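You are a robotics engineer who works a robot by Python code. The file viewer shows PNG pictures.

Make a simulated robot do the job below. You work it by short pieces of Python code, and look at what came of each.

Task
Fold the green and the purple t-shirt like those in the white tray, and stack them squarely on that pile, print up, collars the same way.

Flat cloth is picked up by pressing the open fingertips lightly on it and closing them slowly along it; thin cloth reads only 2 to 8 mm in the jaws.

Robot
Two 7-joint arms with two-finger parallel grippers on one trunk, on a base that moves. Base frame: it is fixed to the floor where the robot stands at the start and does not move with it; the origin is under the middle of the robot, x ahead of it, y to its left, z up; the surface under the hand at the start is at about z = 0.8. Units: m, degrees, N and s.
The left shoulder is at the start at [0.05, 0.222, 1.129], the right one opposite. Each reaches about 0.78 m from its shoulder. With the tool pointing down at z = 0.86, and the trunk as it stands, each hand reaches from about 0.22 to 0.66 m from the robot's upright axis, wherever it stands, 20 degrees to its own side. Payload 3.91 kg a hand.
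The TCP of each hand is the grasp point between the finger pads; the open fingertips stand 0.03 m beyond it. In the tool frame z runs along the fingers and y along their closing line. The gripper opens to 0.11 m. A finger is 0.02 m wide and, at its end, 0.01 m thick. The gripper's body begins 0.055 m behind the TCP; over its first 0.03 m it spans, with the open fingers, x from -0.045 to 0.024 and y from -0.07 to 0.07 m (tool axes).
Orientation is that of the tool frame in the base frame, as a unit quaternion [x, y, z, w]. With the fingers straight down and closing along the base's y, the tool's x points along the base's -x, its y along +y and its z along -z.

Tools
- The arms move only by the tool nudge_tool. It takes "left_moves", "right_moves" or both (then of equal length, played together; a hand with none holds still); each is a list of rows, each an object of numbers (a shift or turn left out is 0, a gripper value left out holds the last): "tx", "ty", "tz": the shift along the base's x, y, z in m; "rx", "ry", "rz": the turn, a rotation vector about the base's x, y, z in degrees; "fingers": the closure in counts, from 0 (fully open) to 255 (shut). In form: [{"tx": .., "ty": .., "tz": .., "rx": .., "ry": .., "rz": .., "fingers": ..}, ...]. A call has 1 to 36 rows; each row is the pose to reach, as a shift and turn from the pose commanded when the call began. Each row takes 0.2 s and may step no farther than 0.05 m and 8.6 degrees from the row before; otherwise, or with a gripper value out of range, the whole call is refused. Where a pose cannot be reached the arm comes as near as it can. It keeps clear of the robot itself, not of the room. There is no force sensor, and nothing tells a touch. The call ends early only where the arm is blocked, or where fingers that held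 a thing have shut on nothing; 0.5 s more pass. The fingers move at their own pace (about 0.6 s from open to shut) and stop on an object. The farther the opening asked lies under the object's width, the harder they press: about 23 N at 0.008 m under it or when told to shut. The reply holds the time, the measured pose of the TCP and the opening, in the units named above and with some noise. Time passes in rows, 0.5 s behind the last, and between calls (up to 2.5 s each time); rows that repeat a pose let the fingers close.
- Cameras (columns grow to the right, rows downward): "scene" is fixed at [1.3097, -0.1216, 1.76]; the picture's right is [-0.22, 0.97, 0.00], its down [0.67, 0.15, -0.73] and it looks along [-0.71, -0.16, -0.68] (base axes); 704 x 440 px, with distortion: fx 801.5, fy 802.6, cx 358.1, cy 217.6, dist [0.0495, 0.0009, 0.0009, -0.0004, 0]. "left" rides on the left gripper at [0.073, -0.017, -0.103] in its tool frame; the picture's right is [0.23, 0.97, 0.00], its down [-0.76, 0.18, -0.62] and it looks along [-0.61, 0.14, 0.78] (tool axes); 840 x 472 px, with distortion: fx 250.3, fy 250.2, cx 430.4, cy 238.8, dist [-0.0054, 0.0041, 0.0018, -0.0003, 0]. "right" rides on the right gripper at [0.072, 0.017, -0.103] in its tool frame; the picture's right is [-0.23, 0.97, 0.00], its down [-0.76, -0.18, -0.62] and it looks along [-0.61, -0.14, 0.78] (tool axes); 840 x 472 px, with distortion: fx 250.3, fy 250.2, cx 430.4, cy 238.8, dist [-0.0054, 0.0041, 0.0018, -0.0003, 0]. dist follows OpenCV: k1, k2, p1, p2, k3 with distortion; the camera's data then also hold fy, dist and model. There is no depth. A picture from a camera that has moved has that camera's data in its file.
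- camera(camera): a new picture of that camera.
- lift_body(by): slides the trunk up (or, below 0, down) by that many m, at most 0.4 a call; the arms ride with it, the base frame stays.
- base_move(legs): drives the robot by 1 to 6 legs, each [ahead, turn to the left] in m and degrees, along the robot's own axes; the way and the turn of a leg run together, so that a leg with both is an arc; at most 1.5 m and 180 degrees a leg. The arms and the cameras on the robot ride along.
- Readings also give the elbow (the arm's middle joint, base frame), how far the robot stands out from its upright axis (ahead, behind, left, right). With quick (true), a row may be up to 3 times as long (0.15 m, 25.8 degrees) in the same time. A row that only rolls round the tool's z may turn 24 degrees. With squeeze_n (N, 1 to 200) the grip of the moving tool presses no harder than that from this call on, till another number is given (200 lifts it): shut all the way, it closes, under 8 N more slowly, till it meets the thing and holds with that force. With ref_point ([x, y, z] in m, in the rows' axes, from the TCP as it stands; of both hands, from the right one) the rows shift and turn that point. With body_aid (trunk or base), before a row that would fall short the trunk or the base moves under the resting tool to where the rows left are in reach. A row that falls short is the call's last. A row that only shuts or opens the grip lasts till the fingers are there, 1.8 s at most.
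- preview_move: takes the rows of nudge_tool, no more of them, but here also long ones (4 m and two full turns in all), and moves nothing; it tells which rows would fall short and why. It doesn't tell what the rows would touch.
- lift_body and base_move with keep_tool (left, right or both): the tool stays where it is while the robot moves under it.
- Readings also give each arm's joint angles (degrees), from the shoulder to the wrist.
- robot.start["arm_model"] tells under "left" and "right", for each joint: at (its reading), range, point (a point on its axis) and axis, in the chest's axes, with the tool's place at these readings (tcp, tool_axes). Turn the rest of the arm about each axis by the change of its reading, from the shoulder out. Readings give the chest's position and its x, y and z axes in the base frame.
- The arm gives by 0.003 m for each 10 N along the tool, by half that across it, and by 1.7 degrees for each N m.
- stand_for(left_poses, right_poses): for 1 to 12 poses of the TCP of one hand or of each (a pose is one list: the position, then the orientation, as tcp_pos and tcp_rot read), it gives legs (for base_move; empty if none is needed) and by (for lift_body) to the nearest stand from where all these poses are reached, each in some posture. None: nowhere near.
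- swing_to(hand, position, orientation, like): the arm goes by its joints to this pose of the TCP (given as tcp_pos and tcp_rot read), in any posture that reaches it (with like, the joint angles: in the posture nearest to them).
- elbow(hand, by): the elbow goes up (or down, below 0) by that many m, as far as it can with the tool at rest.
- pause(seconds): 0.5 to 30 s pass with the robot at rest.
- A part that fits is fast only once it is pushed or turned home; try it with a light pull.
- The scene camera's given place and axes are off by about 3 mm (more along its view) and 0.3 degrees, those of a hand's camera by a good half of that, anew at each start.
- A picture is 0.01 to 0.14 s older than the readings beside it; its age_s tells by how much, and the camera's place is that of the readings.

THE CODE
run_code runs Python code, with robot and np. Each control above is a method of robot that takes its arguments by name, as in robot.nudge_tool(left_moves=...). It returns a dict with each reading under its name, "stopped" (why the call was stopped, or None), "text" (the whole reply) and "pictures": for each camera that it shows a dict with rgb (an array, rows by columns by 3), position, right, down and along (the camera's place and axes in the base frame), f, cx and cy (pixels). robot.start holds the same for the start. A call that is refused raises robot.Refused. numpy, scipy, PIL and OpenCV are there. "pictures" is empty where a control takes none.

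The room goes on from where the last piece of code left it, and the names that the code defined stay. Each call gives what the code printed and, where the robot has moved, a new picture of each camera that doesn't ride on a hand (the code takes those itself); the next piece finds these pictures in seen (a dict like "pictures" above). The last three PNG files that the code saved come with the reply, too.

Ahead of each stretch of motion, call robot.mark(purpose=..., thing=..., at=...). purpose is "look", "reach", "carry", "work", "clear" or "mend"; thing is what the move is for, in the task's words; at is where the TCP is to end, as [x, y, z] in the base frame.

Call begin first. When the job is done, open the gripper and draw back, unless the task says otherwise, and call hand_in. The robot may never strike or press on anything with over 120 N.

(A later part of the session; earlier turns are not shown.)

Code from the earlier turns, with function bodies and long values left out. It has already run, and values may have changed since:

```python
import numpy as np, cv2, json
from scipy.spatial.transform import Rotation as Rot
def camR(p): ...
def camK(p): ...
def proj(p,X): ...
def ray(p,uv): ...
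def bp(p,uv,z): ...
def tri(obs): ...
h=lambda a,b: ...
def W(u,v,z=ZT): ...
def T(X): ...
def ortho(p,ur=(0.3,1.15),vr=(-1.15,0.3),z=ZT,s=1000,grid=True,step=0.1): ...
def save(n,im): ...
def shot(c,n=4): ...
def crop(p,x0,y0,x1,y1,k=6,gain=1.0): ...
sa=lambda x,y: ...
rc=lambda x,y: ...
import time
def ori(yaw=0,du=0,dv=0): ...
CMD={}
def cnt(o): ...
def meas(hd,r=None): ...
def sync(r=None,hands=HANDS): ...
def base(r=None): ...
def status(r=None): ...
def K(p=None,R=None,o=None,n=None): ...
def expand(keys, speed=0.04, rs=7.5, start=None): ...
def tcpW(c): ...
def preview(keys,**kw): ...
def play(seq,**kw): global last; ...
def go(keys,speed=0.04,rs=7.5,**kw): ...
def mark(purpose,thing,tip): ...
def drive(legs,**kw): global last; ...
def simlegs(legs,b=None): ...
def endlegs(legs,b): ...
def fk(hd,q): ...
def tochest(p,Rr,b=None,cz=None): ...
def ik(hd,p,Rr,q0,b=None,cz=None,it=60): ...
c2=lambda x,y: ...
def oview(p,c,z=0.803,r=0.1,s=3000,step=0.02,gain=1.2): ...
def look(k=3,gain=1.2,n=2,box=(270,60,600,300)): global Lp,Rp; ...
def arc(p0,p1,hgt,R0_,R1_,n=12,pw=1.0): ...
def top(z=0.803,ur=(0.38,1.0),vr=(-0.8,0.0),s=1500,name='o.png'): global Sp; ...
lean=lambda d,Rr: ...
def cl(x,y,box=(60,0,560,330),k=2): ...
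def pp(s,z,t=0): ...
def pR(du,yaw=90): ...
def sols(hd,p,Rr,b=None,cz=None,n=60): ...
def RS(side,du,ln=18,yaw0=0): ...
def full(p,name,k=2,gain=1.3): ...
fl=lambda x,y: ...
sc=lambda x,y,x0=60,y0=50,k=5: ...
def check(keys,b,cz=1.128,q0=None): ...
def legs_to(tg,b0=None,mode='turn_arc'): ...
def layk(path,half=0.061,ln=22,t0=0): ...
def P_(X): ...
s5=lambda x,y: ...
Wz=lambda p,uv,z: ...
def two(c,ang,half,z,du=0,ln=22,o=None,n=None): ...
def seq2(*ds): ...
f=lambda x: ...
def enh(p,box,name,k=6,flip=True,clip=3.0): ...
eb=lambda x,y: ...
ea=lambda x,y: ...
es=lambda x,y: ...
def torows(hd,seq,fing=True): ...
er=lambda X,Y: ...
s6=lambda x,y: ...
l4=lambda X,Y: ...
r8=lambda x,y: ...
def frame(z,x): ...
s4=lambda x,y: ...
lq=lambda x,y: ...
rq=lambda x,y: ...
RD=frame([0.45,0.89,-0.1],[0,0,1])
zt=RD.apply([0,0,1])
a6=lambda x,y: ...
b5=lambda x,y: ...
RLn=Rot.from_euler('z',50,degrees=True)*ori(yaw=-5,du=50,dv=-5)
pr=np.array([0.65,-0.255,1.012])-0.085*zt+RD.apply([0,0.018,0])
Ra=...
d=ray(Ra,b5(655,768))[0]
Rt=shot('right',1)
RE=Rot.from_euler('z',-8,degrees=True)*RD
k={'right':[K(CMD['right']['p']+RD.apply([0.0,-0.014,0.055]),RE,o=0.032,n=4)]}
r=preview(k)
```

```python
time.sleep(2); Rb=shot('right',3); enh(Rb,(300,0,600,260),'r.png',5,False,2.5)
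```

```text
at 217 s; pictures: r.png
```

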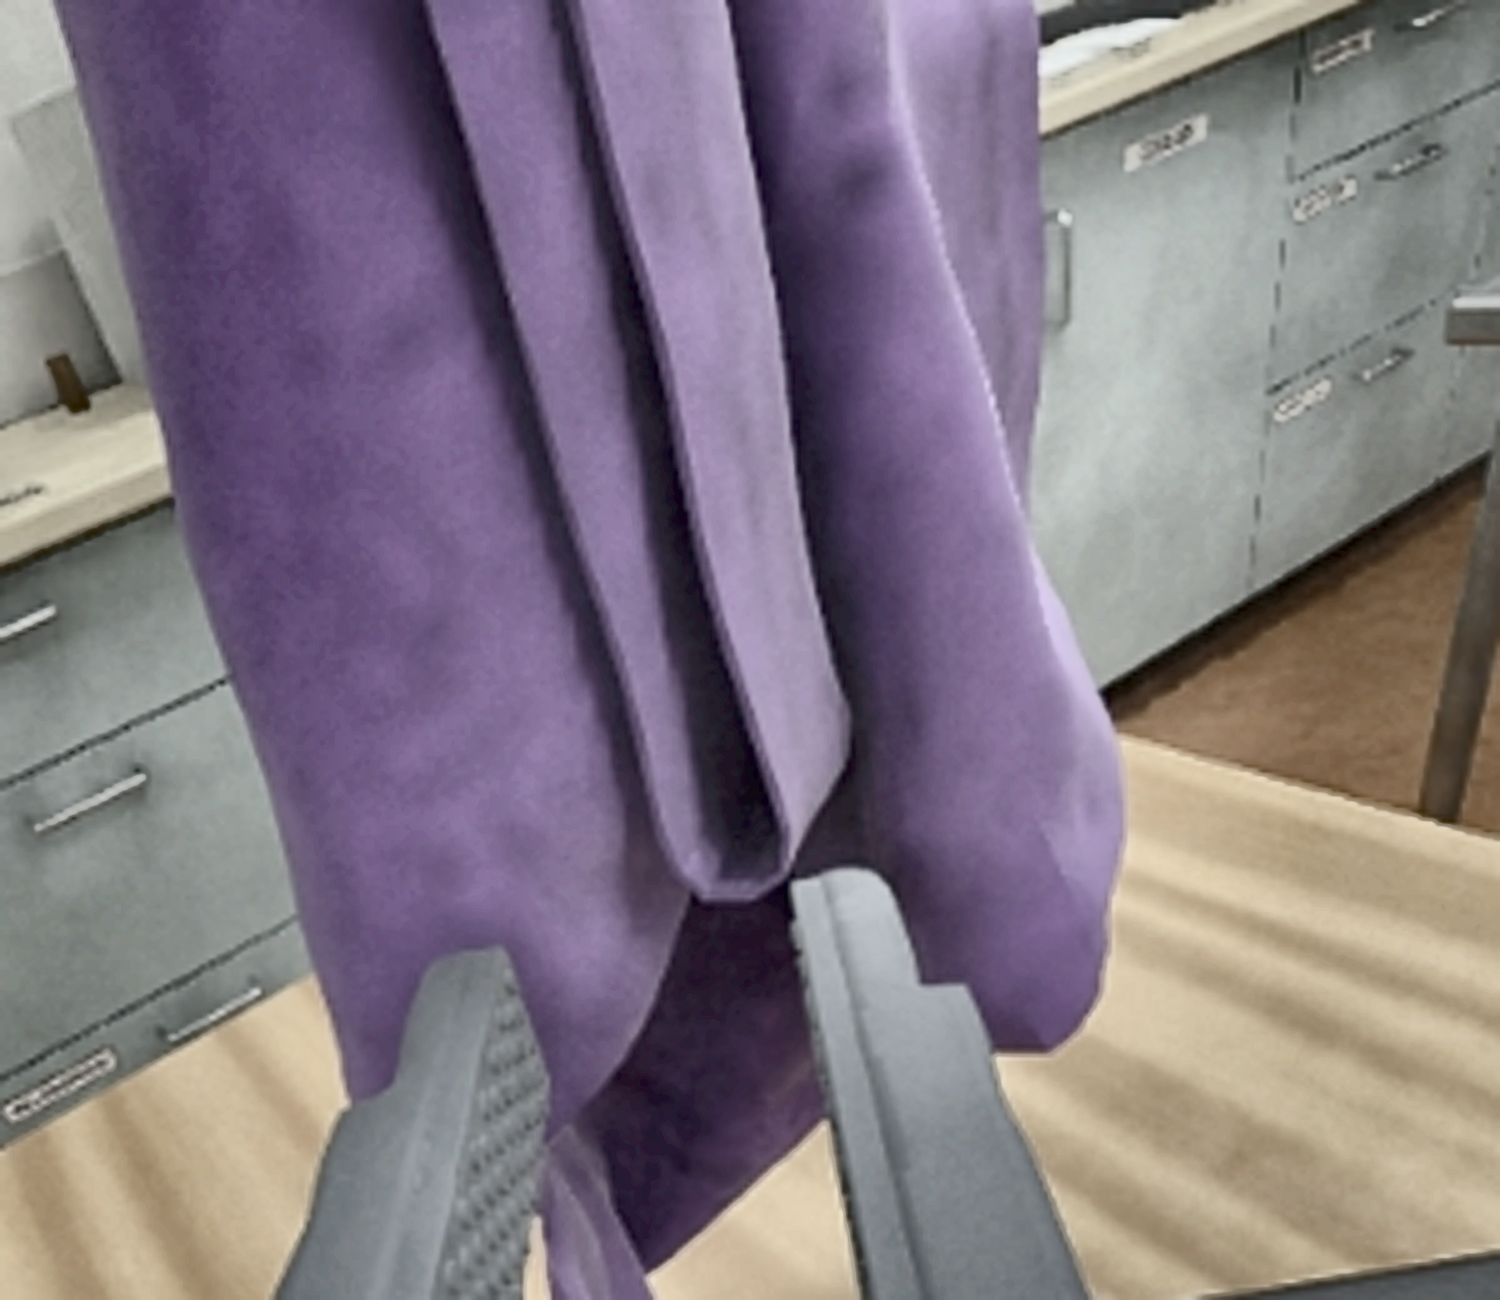

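```python
for n,o in {'corner':[(Ra,b5(655,768)),(Rb,b5(735,900))],'corner mid':[(Ra,b5(655,768)),(Rb,b5(710,908))],'flaproot':[(Ra,b5(798,640)),(Rb,b5(850,745))],'spot':[(Ra,b5(600,205)),(Rb,b5(660,185))],'leftspot':[(Ra,b5(395,300)),(Rb,b5(395,335))],'leftspot2':[(Ra,b5(520,845)),(Rb,b5(535,985))]}.items():
    X,e=tri(o); print(n,T(X).round(4),np.round(e,4),'tool',RE.inv().apply(T(X)-CMD['right']['p']).round(3),round(np.linalg.norm(T(X)-CMD['left']['p']),3))
```

```text
corner [ 0.6623 -0.2714  1.0119] [0.0006 0.0006] tool [-0.001  0.011  0.023] 0.303
corner mid [ 0.6666 -0.2589  1.0048] [0.0017 0.0017] tool [-0.007  0.008  0.036] 0.307
flaproot [ 0.7062 -0.2467  1.0093] [0.0021 0.0021] tool [0.001 0.033 0.068] 0.301
spot [ 0.68   -0.258   1.0852] [0. 0.] tool [0.074 0.018 0.036] 0.227
leftspot [ 0.651  -0.2458  1.0808] [0.0008 0.0008] tool [ 0.069 -0.013  0.03 ] 0.233
leftspot2 [ 0.6466 -0.231   0.9891] [0.0003 0.0003] tool [-0.021 -0.025  0.049] 0.322
at 217 s; pictures: none, as the robot has not moved
```

```python
p0=CMD['right']['p']
k={'right':[K(p0+RE.apply([0.002,0.009,0.018]),o=0.036,n=2),K(p0+RE.apply([0.003,0.015,0.057]),n=3),K(o=0.008,n=2),K(o=0.0,n=1)]}
r=preview(k)
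if 'every row' in r['text']:
    go(k); Rp=shot('right',4); enh(Rp,(300,0,600,260),'r.png',5,False,2.5)
```

```text
rows 8 | every row is in reach
t 219.5 stopped None base [ 0.209 -0.343  0.736] chest z 1.1262
left tip [ 0.6897 -0.2153  1.3082] err mm [-0.3 -0.3  0.2] ang 0.4 open 0.0027 elbow [ 0.41 -0.1   1.38] q [149.7, 7.3, -111.0, 72.6, -82.9, 106.2, -89.3]
right tip [ 0.6852 -0.2449  1.0121] err mm [ 0.3  0.3 -0.2] ang 0.2 open 0.0028 elbow [ 0.44 -0.65  0.9 ] q [35.4, 20.0, -48.1, 116.6, -150.8, 37.4, 14.2]
at 220 s; pictures: scene, r.png
```

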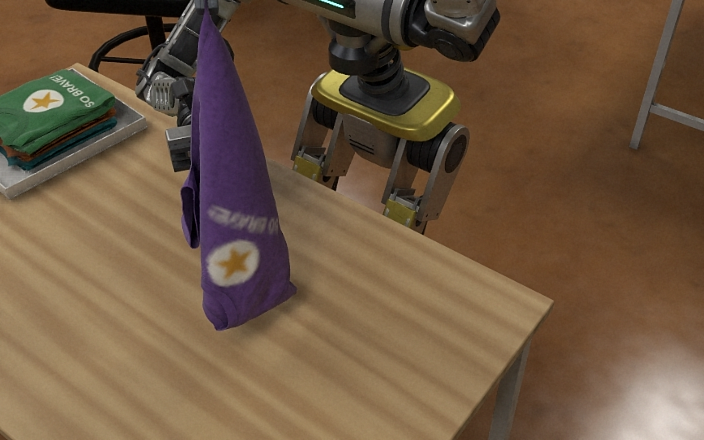

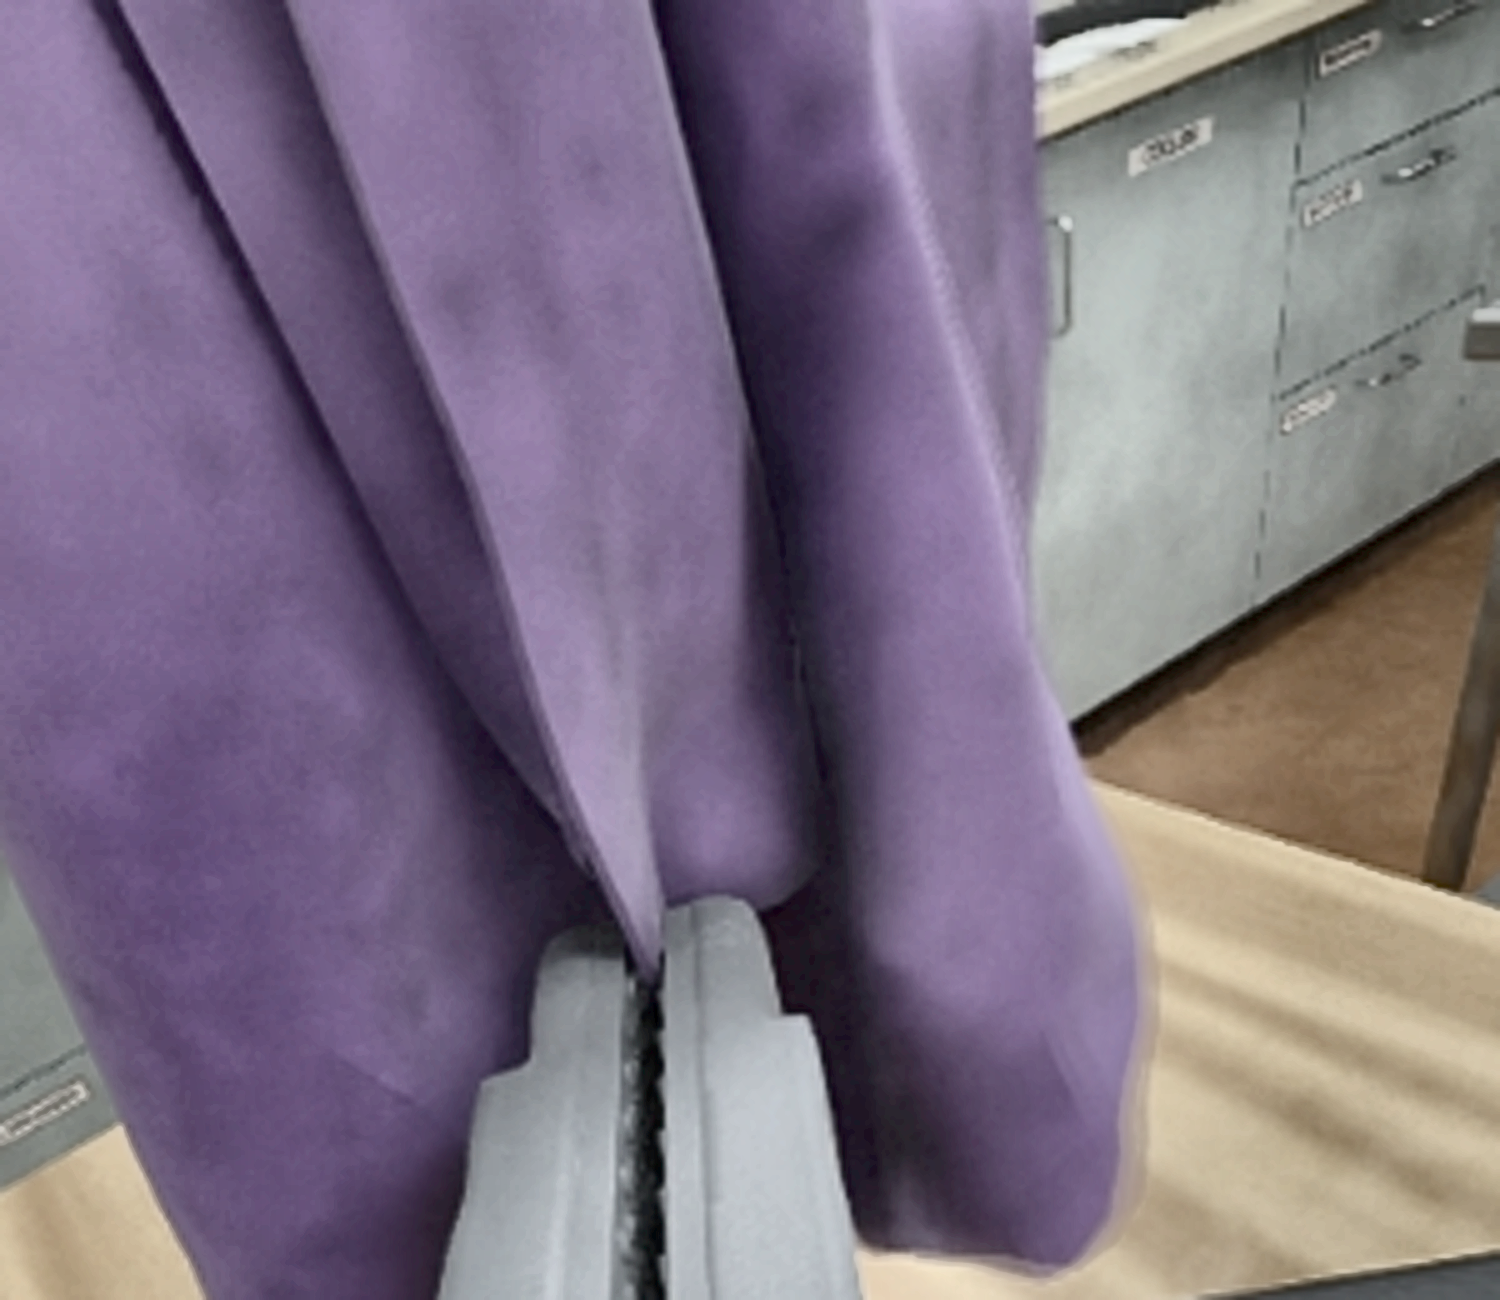

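```python
Sp=shot('scene',3); Lp=shot('left',3); Rp=shot('right',3)
full(Sp,'s.png'); full(Lp,'l.png'); full(Rp,'r.png')
```

```text
at 221 s; pictures: s.png, l.png, r.png
```

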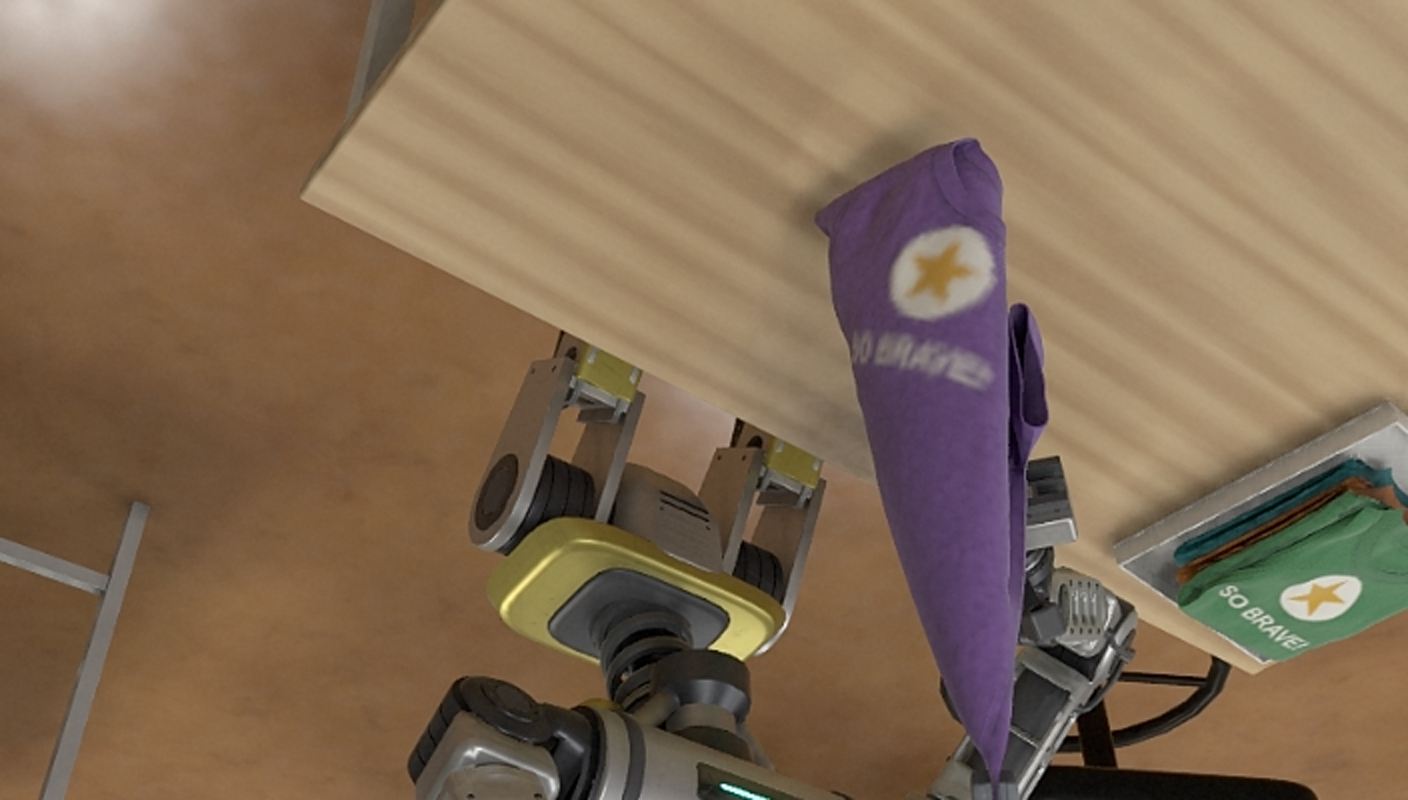

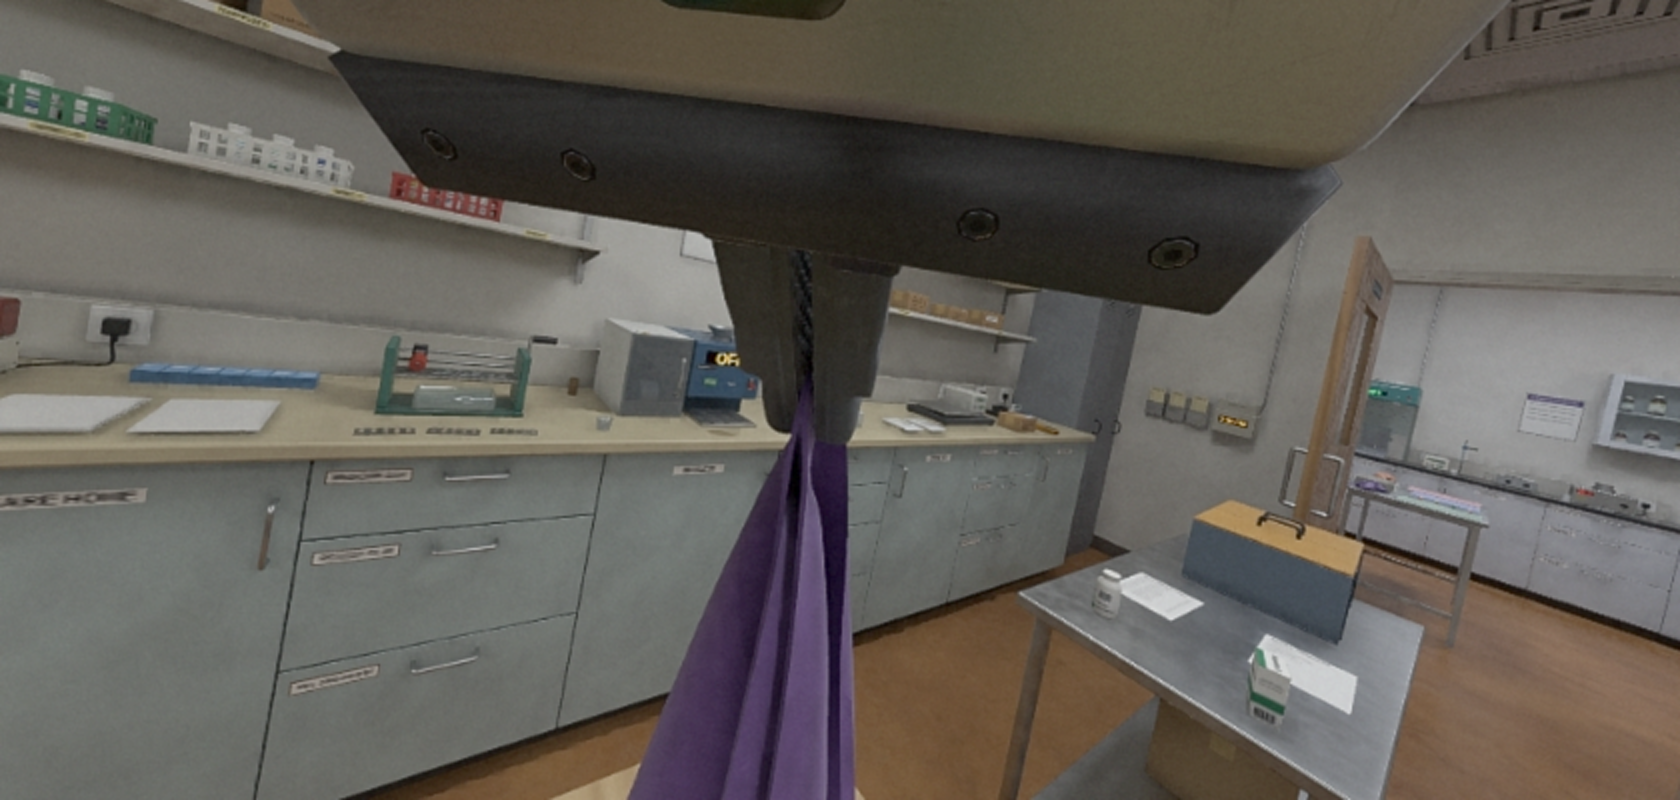

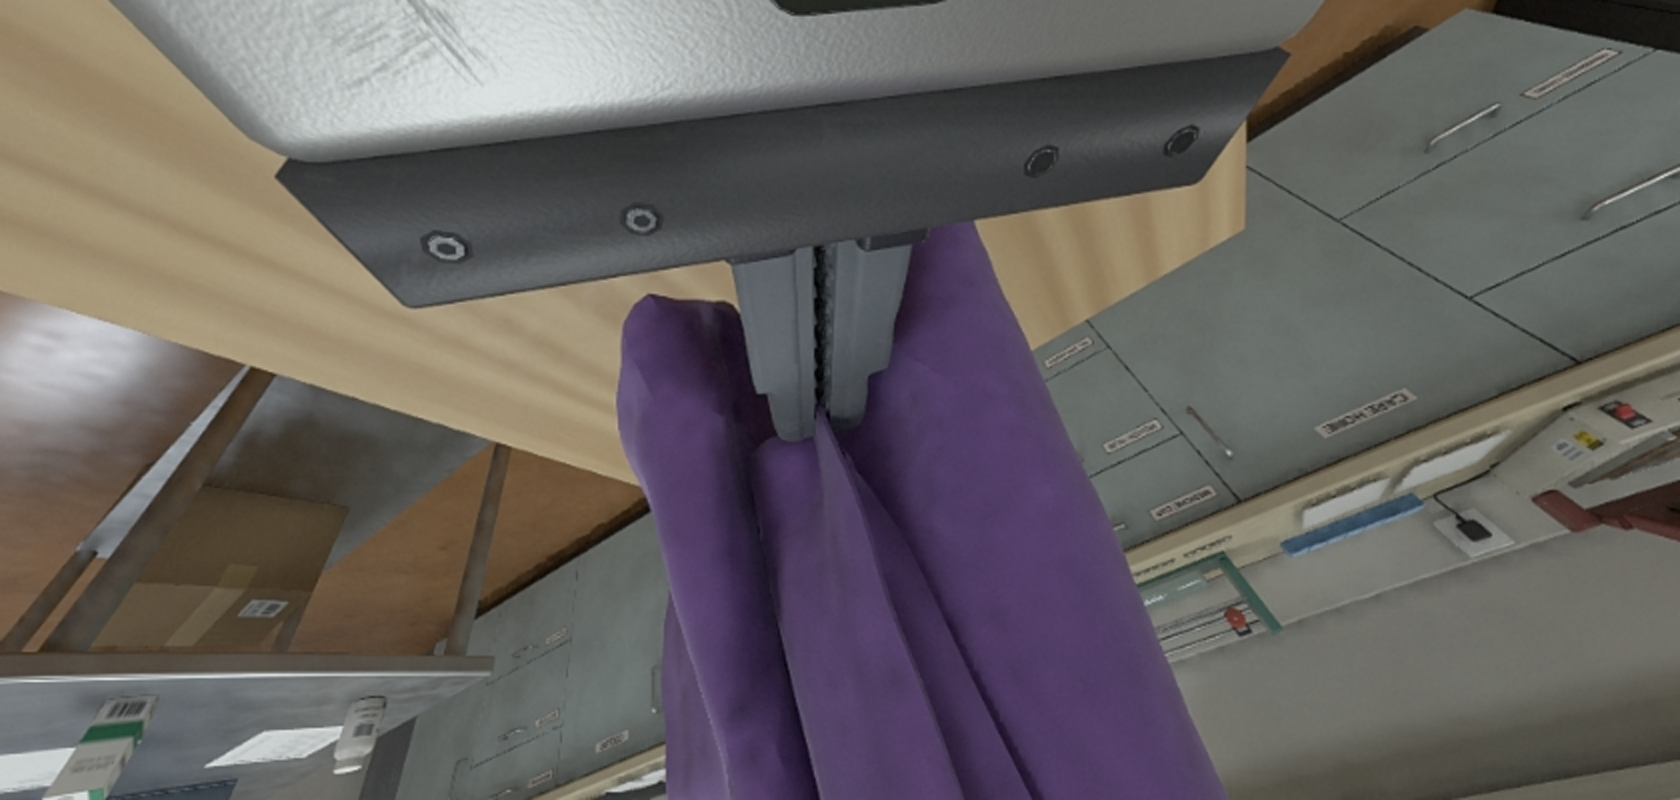

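```python
from scipy.spatial.transform import Slerp
def slerp(Ra,Rb,s): return Rot.from_rotvec((Rb*Ra.inv()).as_rotvec()*s)*Ra
def stretch(uf=0.93,zf=1.31,du=58,ln=22,vc=-0.345,half=0.150,n=14):
    L0=CMD['left']['p']; R0p=CMD['right']['p']; L1=np.array([uf,vc+half,zf])
    d0=R0p-L0; r0=np.linalg.norm(d0); ph0=np.arctan2(-d0[1],-d0[2])
    ks={'left':[],'right':[]}
    for i in range(1,n+1):
        s=i/n; w=s*s*(3-2*s)
        wl=max(0,(s-0.15)/0.85); wl=wl*wl*(3-2*wl)
        pl=L0+(L1-L0)*wl
        ph=ph0+(np.pi/2-ph0)*s; r=r0+(2*half-r0)*s-0.02*np.sin(np.pi*s)
        pr=pl+np.array([d0[0]*(1-s)-0.03*np.sin(np.pi*s),-r*np.sin(ph),-r*np.cos(ph)])
        ks['left'].append(K(pl,slerp(CMD['left']['R'],RS('left',du,ln),s)))
        ks['right'].append(K(pr,slerp(CMD['right']['R'],RS('right',du,ln),s)))
    return ks
for du in (45,58,70):
    ks=stretch(du=du)
    print(du,check(ks,base(),1.126))
ks=stretch(); r=preview(ks)
for a,b in zip(ks['left'],ks['right']): print(a['p'].round(3),b['p'].round(3),round(np.linalg.norm(a['p']-b['p']),3),a['R'].as_matrix()[:,2].round(2),b['R'].as_matrix()[:,2].round(2),b['R'].as_matrix()[:,0].round(2))
```

```text
45 {'left': (np.float64(0.0362), array([21., 20., 37.,  3., 83., 10., 72.]), np.float64(1.28)), 'right': (np.float64(0.0296), array([49., 26., 89.,  2., 18., 37., 78.]), np.float64(0.92))}
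58 {'left': (np.float64(0.0001), array([20., 31., 37., 17., 83., 10., 79.]), np.float64(1.28)), 'right': (np.float64(0.0001), array([58., 37., 93., 15., 17., 46., 86.]), np.float64(0.92))}
70 {'left': (np.float64(0.0), array([20., 33., 38., 47., 79., 11., 86.]), np.float64(1.26)), 'right': (np.float64(0.0), array([67., 47., 93., 13., 15., 56., 94.]), np.float64(0.92))}
rows 20 | every row is in reach
[ 0.69  -0.215  1.308] [ 0.679 -0.275  1.021] 0.293 [ 0.57  0.47 -0.67] [ 0.58  0.8  -0.15] [0.02 0.17 0.99]
[ 0.69  -0.215  1.308] [ 0.673 -0.304  1.033] 0.29 [ 0.58  0.41 -0.7 ] [ 0.58  0.79 -0.19] [-0.02  0.25  0.97]
[ 0.694 -0.215  1.308] [ 0.671 -0.33   1.047] 0.286 [ 0.6   0.34 -0.72] [ 0.59  0.77 -0.23] [-0.06  0.33  0.94]
[ 0.706 -0.214  1.308] [ 0.679 -0.354  1.063] 0.284 [ 0.62  0.27 -0.74] [ 0.61  0.75 -0.27] [-0.1   0.41  0.91]
[ 0.726 -0.212  1.308] [ 0.696 -0.376  1.081] 0.282 [ 0.64  0.2  -0.75] [ 0.62  0.72 -0.31] [-0.13  0.49  0.86]
[ 0.75  -0.21   1.309] [ 0.718 -0.396  1.101] 0.281 [ 0.66  0.13 -0.75] [ 0.63  0.69 -0.35] [-0.16  0.56  0.81]
[ 0.779 -0.208  1.309] [ 0.746 -0.414  1.122] 0.281 [ 0.67  0.05 -0.74] [ 0.65  0.66 -0.38] [-0.19  0.63  0.76]
[ 0.808 -0.205  1.309] [ 0.777 -0.431  1.145] 0.281 [ 0.69 -0.02 -0.72] [ 0.67  0.62 -0.41] [-0.22  0.69  0.69]
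[ 0.838 -0.203  1.309] [ 0.81  -0.446  1.168] 0.282 [ 0.71 -0.08 -0.7 ] [ 0.69  0.58 -0.43] [-0.24  0.75  0.62]
[ 0.867 -0.2    1.309] [ 0.842 -0.459  1.194] 0.285 [ 0.73 -0.15 -0.67] [ 0.71  0.55 -0.45] [-0.27  0.8   0.54]
[ 0.892 -0.198  1.31 ] [ 0.872 -0.471  1.221] 0.288 [ 0.74 -0.21 -0.63] [ 0.73  0.5  -0.47] [-0.28  0.84  0.46]
[ 0.912 -0.197  1.31 ] [ 0.898 -0.481  1.249] 0.291 [ 0.76 -0.27 -0.59] [ 0.75  0.46 -0.48] [-0.3   0.88  0.38]
[ 0.925 -0.195  1.31 ] [ 0.918 -0.489  1.279] 0.295 [ 0.77 -0.33 -0.54] [ 0.77  0.42 -0.49] [-0.31  0.91  0.29]
[ 0.93  -0.195  1.31 ] [ 0.93  -0.495  1.31 ] 0.3 [ 0.79 -0.37 -0.49] [ 0.79  0.37 -0.49] [-0.32  0.93  0.2 ]
at 221 s; pictures: scene
```

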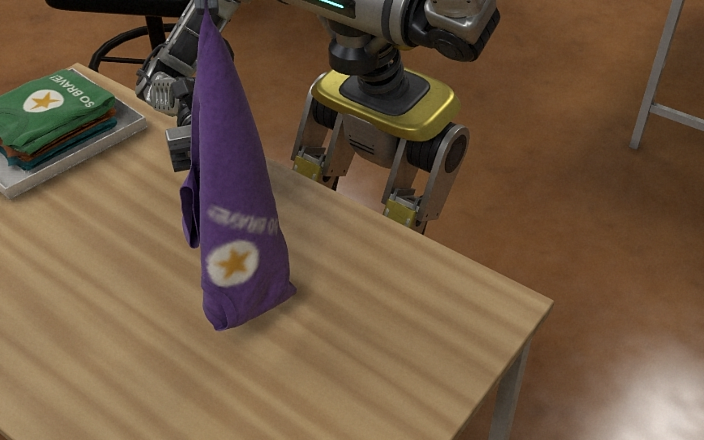

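```python
mark('work','purple t-shirt (spread it by the hem)',ks['right'][-1]['p'])
go(ks)
Sp=shot('scene',3); Lp=shot('left',2); Rp=shot('right',2)
save('s.png',crop(Sp,0,0,704,440,2,1.3)); full(Lp,'l.png'); full(Rp,'r.png')
```

```text
t 225.4 stopped None base [ 0.209 -0.343  0.736] chest z 1.1258
left tip [ 0.9301 -0.1954  1.3096] err mm [ 0.1 -0.4 -0.4] ang 0.2 open 0.0027 elbow [ 0.51 -0.07  1.27] q [120.1, 13.2, -89.5, 26.5, -71.7, 59.6, -88.0]
right tip [ 0.9304 -0.4953  1.3101] err mm [ 0.4 -0.3  0.1] ang 0.3 open 0.0028 elbow [ 0.53 -0.62  1.25] q [111.6, 14.2, -53.7, 31.1, -107.3, 69.0, -85.3]
at 226 s; pictures: scene, s.png, l.png, r.png
```

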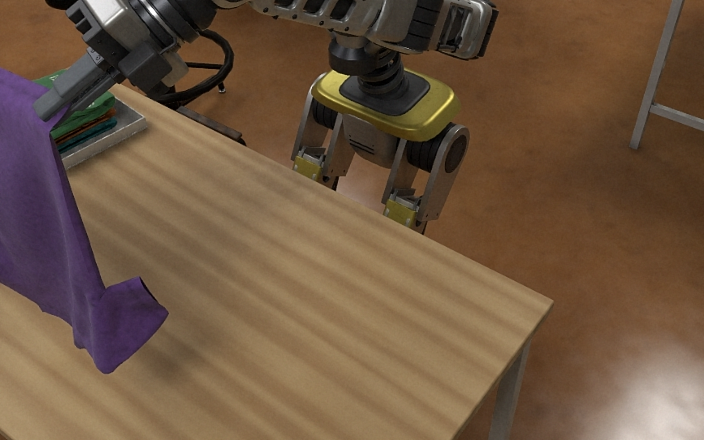

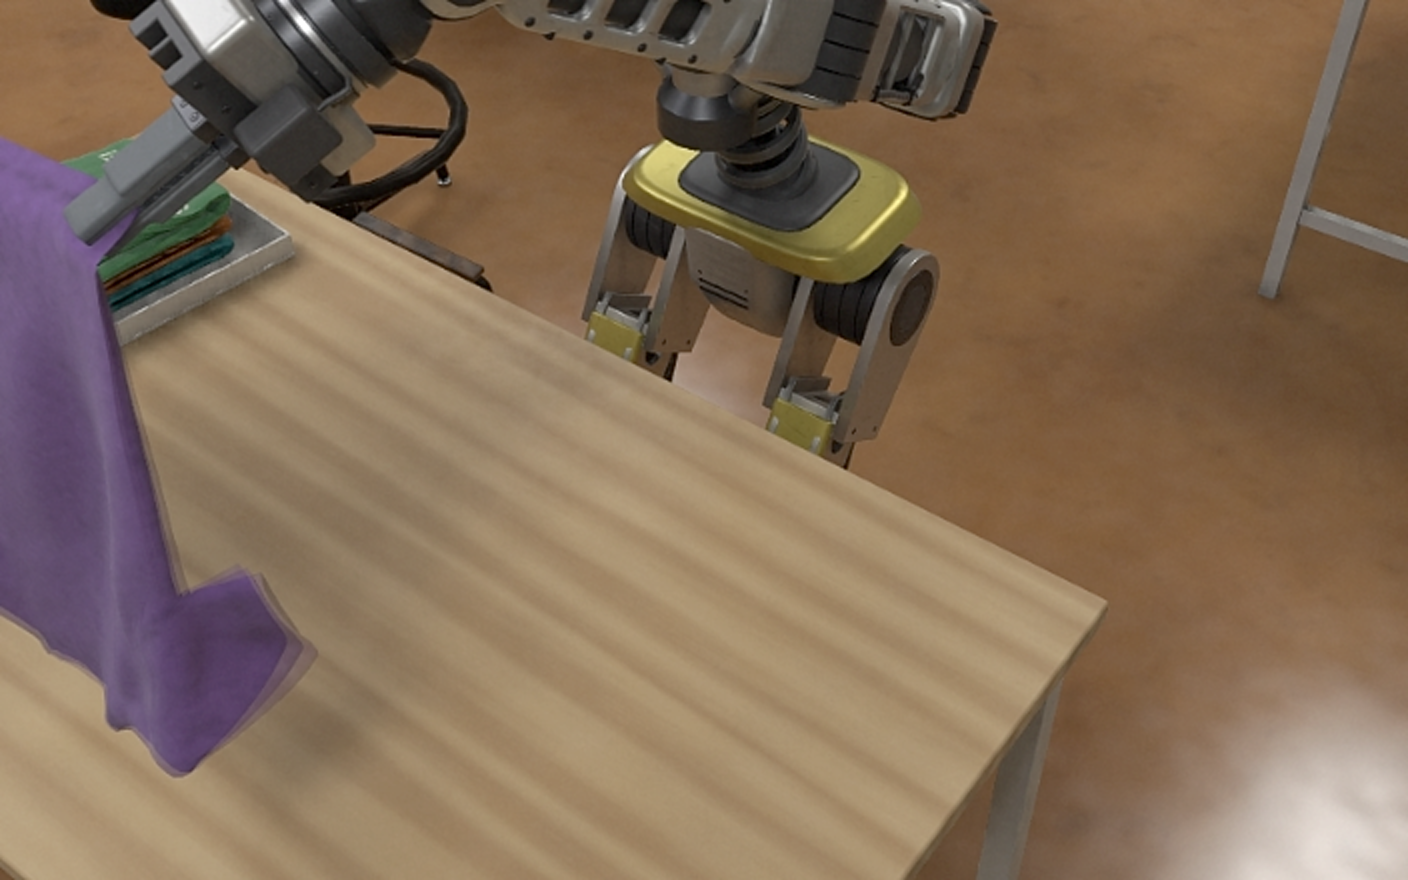

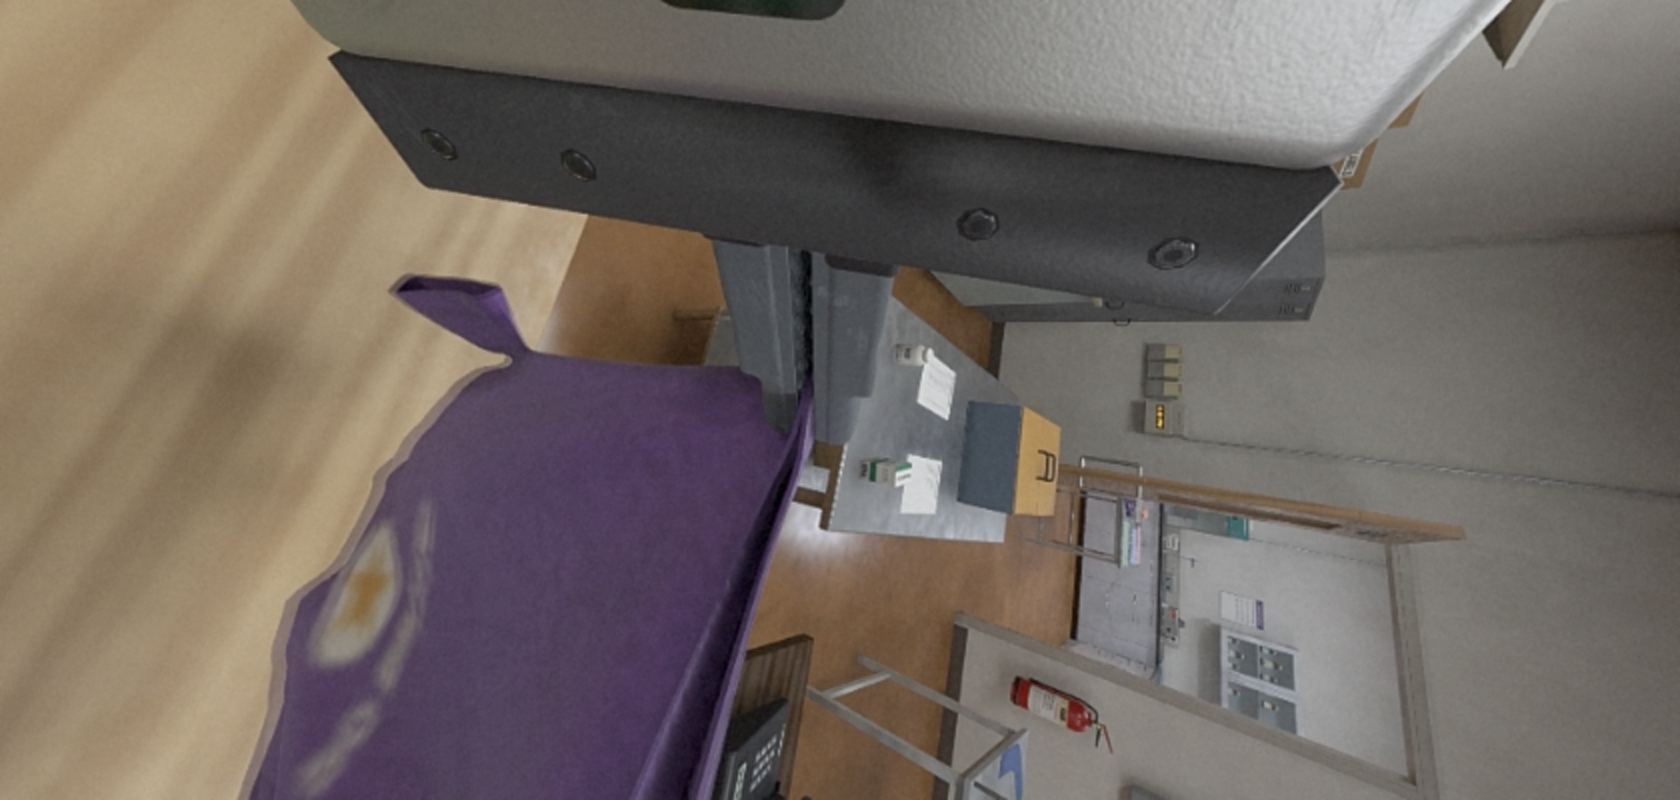

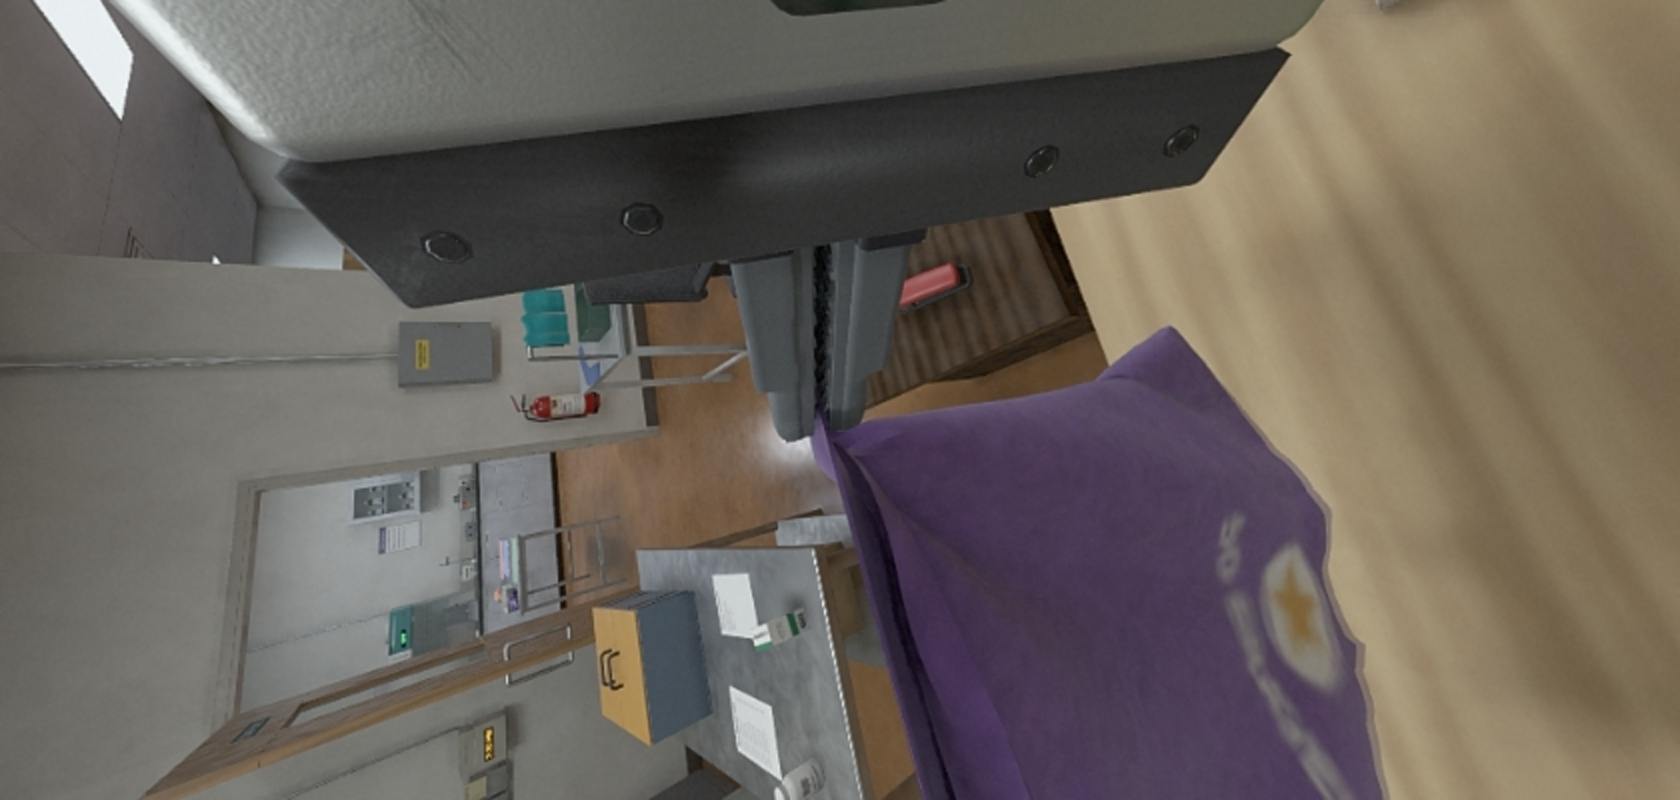

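```python
Sp=shot('scene',1); Lp=shot('left',1); Rp=shot('right',1)
save('s.png',crop(Sp,0,200,240,400,5,1.3)); save('l.png',crop(Lp,520,0,840,320,4,1.3)); save('r.png',crop(Rp,80,0,400,320,4,1.3))
```

```text
at 229 s; pictures: s.png, l.png, r.png
```

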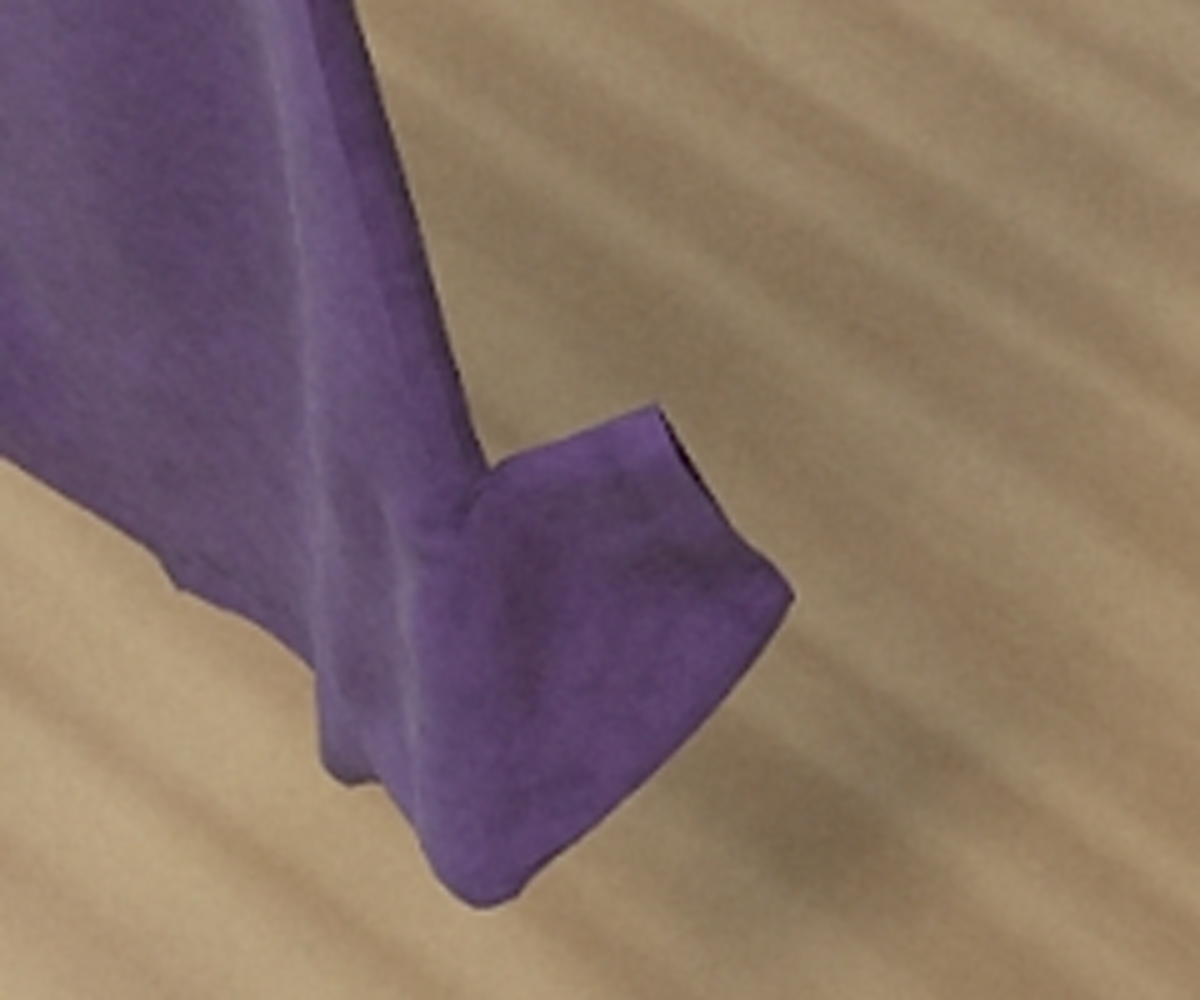

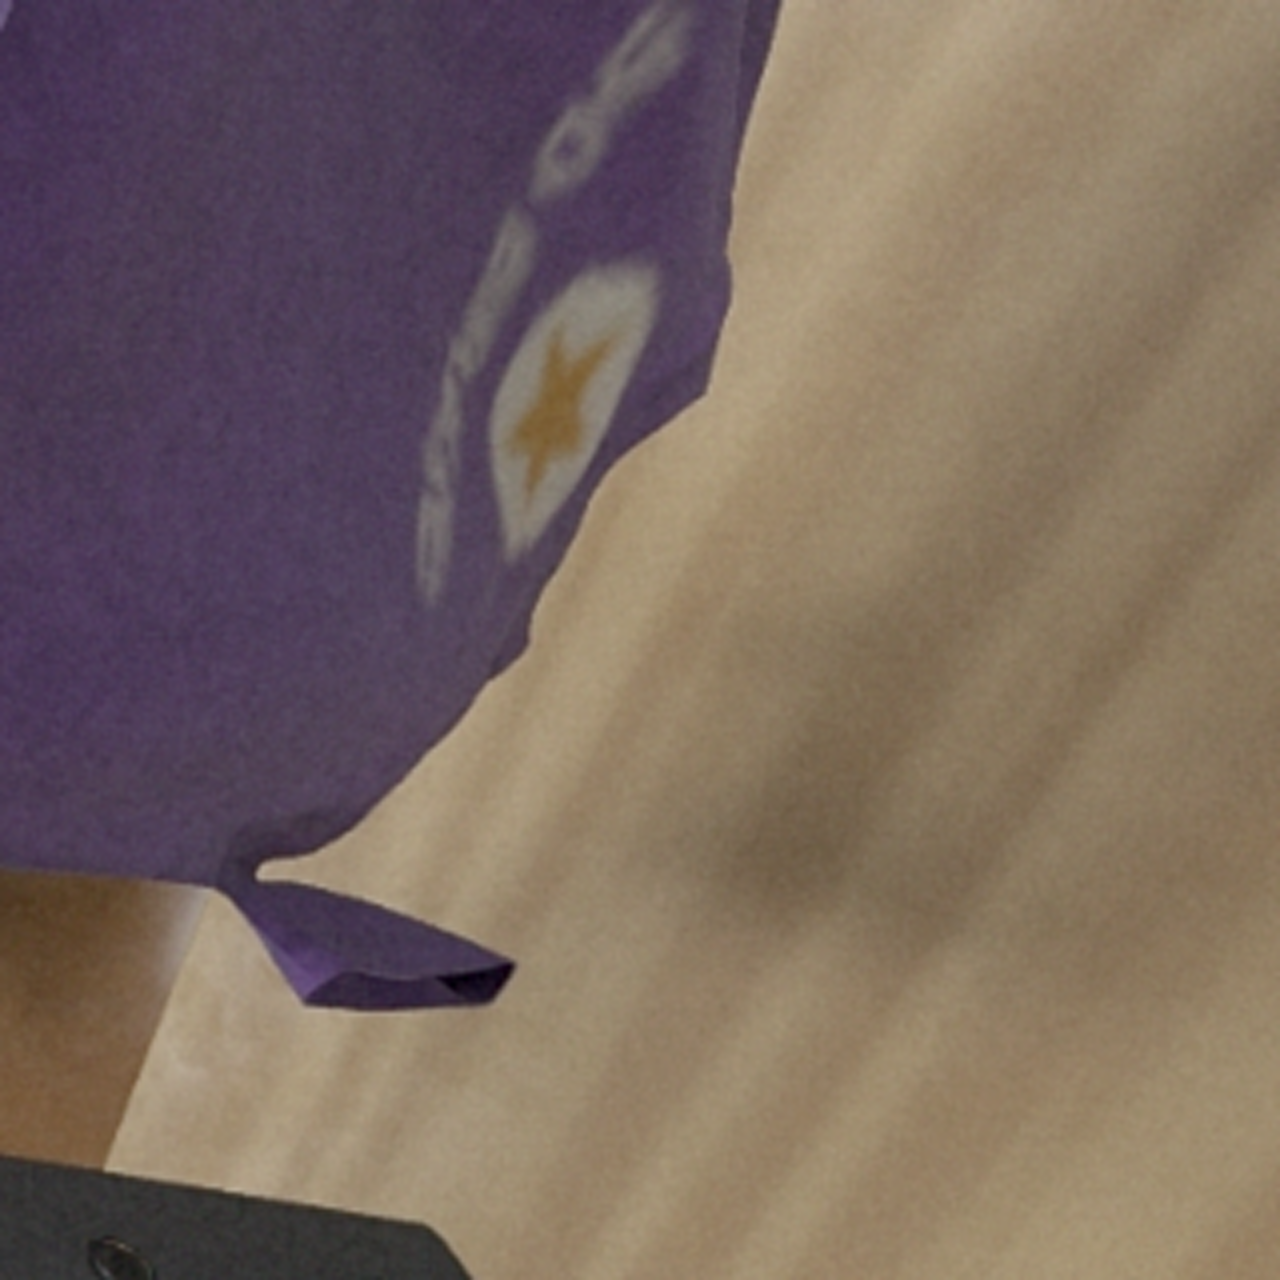

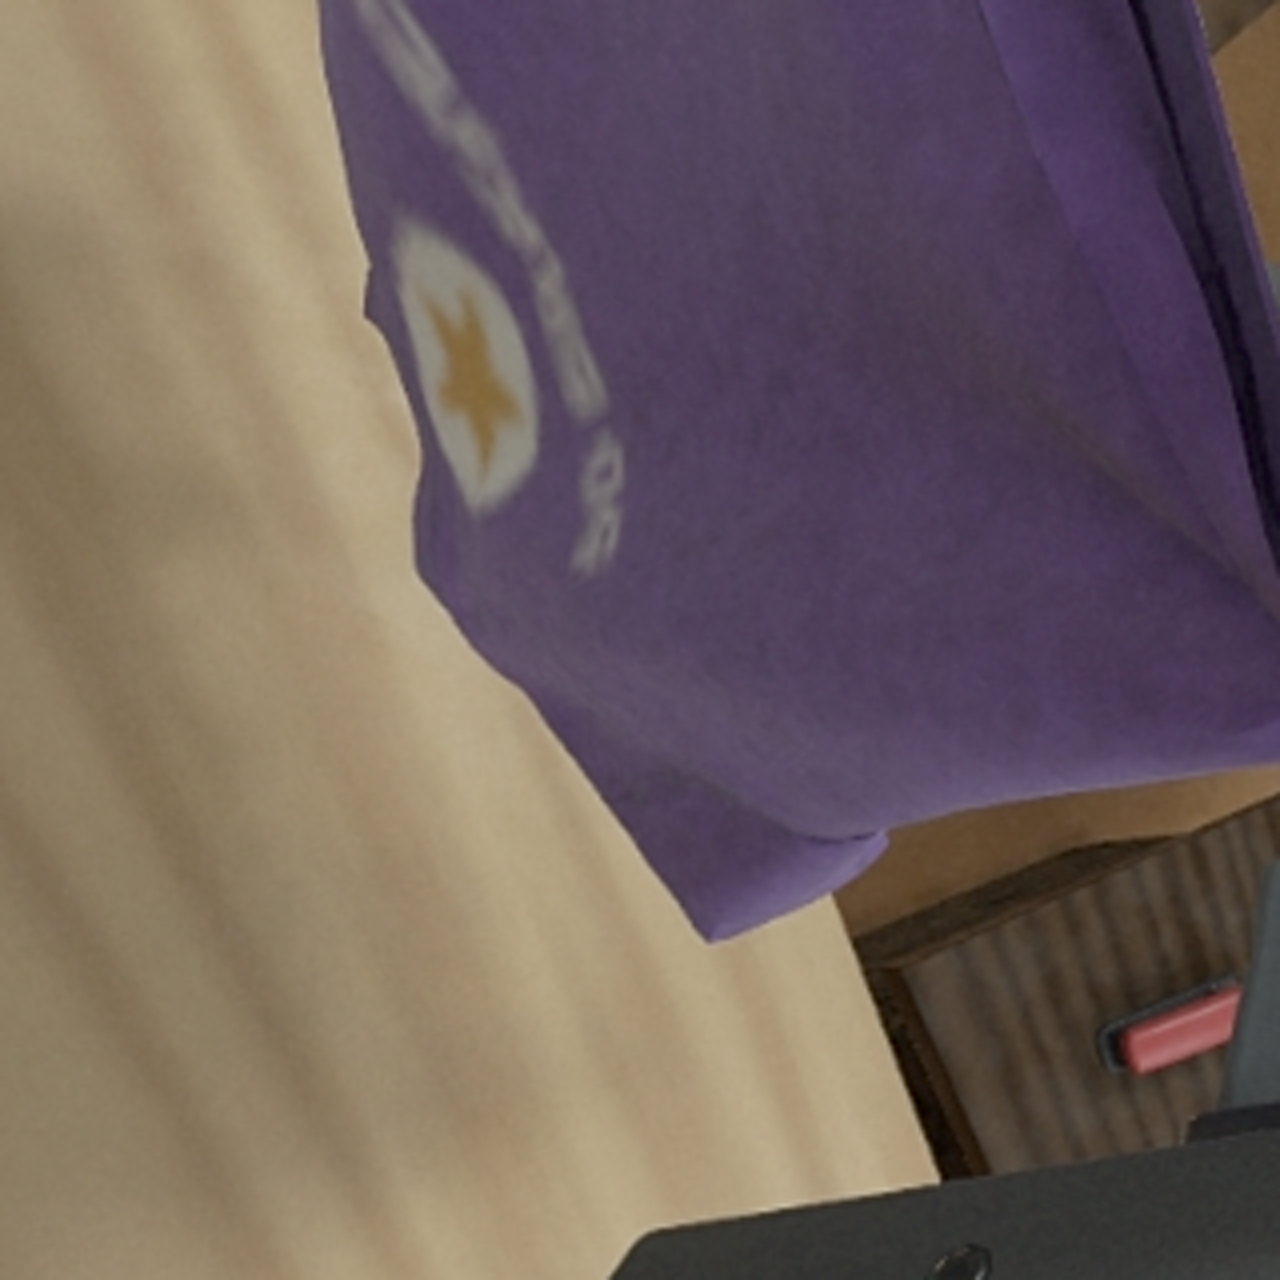

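```python
for a,b in [((131.6,281),(596.25,250)),((158.6,319),(648,241)),((98,294),(575,221))]:
    X,e=tri([(Sp,a),(Lp,b)]); print(T(X).round(3),np.round(e,4))
X,e=tri([(Lp,(520+555/4,410/4)),(Rp,(80+470/4,380/4))]); print('star',T(X).round(3),e)
X,e=tri([(Lp,(520+705/4,392/4)),(Rp,(80+418/4,570/4))]); print('collarR',T(X).round(3),e)
X,e=tri([(Lp,(520+530/4,645/4)),(Rp,(80+365/4,315/4))]); print('collarL',T(X).round(3),e)
for z in (0.90,0.95,1.0): print('right sleeve tip at z',z,T(bp(Rp,(80+710/4,940/4),z)).round(3))
print('low',T(bp(Sp,(97,381),0.87)).round(3))
```

```text
[ 0.904 -0.163  1.079] [0.0006 0.0006]
[ 0.878 -0.178  0.975] [0.0054 0.0054]
[ 0.937 -0.186  1.072] [0.0026 0.0026]
star [ 0.924 -0.341  1.01 ] [0.00033388824337081163, 0.0003338882433709008]
collarR [ 0.911 -0.373  0.921] [0.000580177898371846, 0.0005801778983718958]
collarL [ 0.929 -0.29   0.916] [0.0008327353963020958, 0.000832735396302065]
right sleeve tip at z 0.9 [ 0.955 -0.525  0.9  ]
right sleeve tip at z 0.95 [ 0.941 -0.52   0.95 ]
right sleeve tip at z 1.0 [ 0.927 -0.516  1.   ]
low [ 0.946 -0.24   0.87 ]
at 229 s; pictures: none, as the robot has not moved
```

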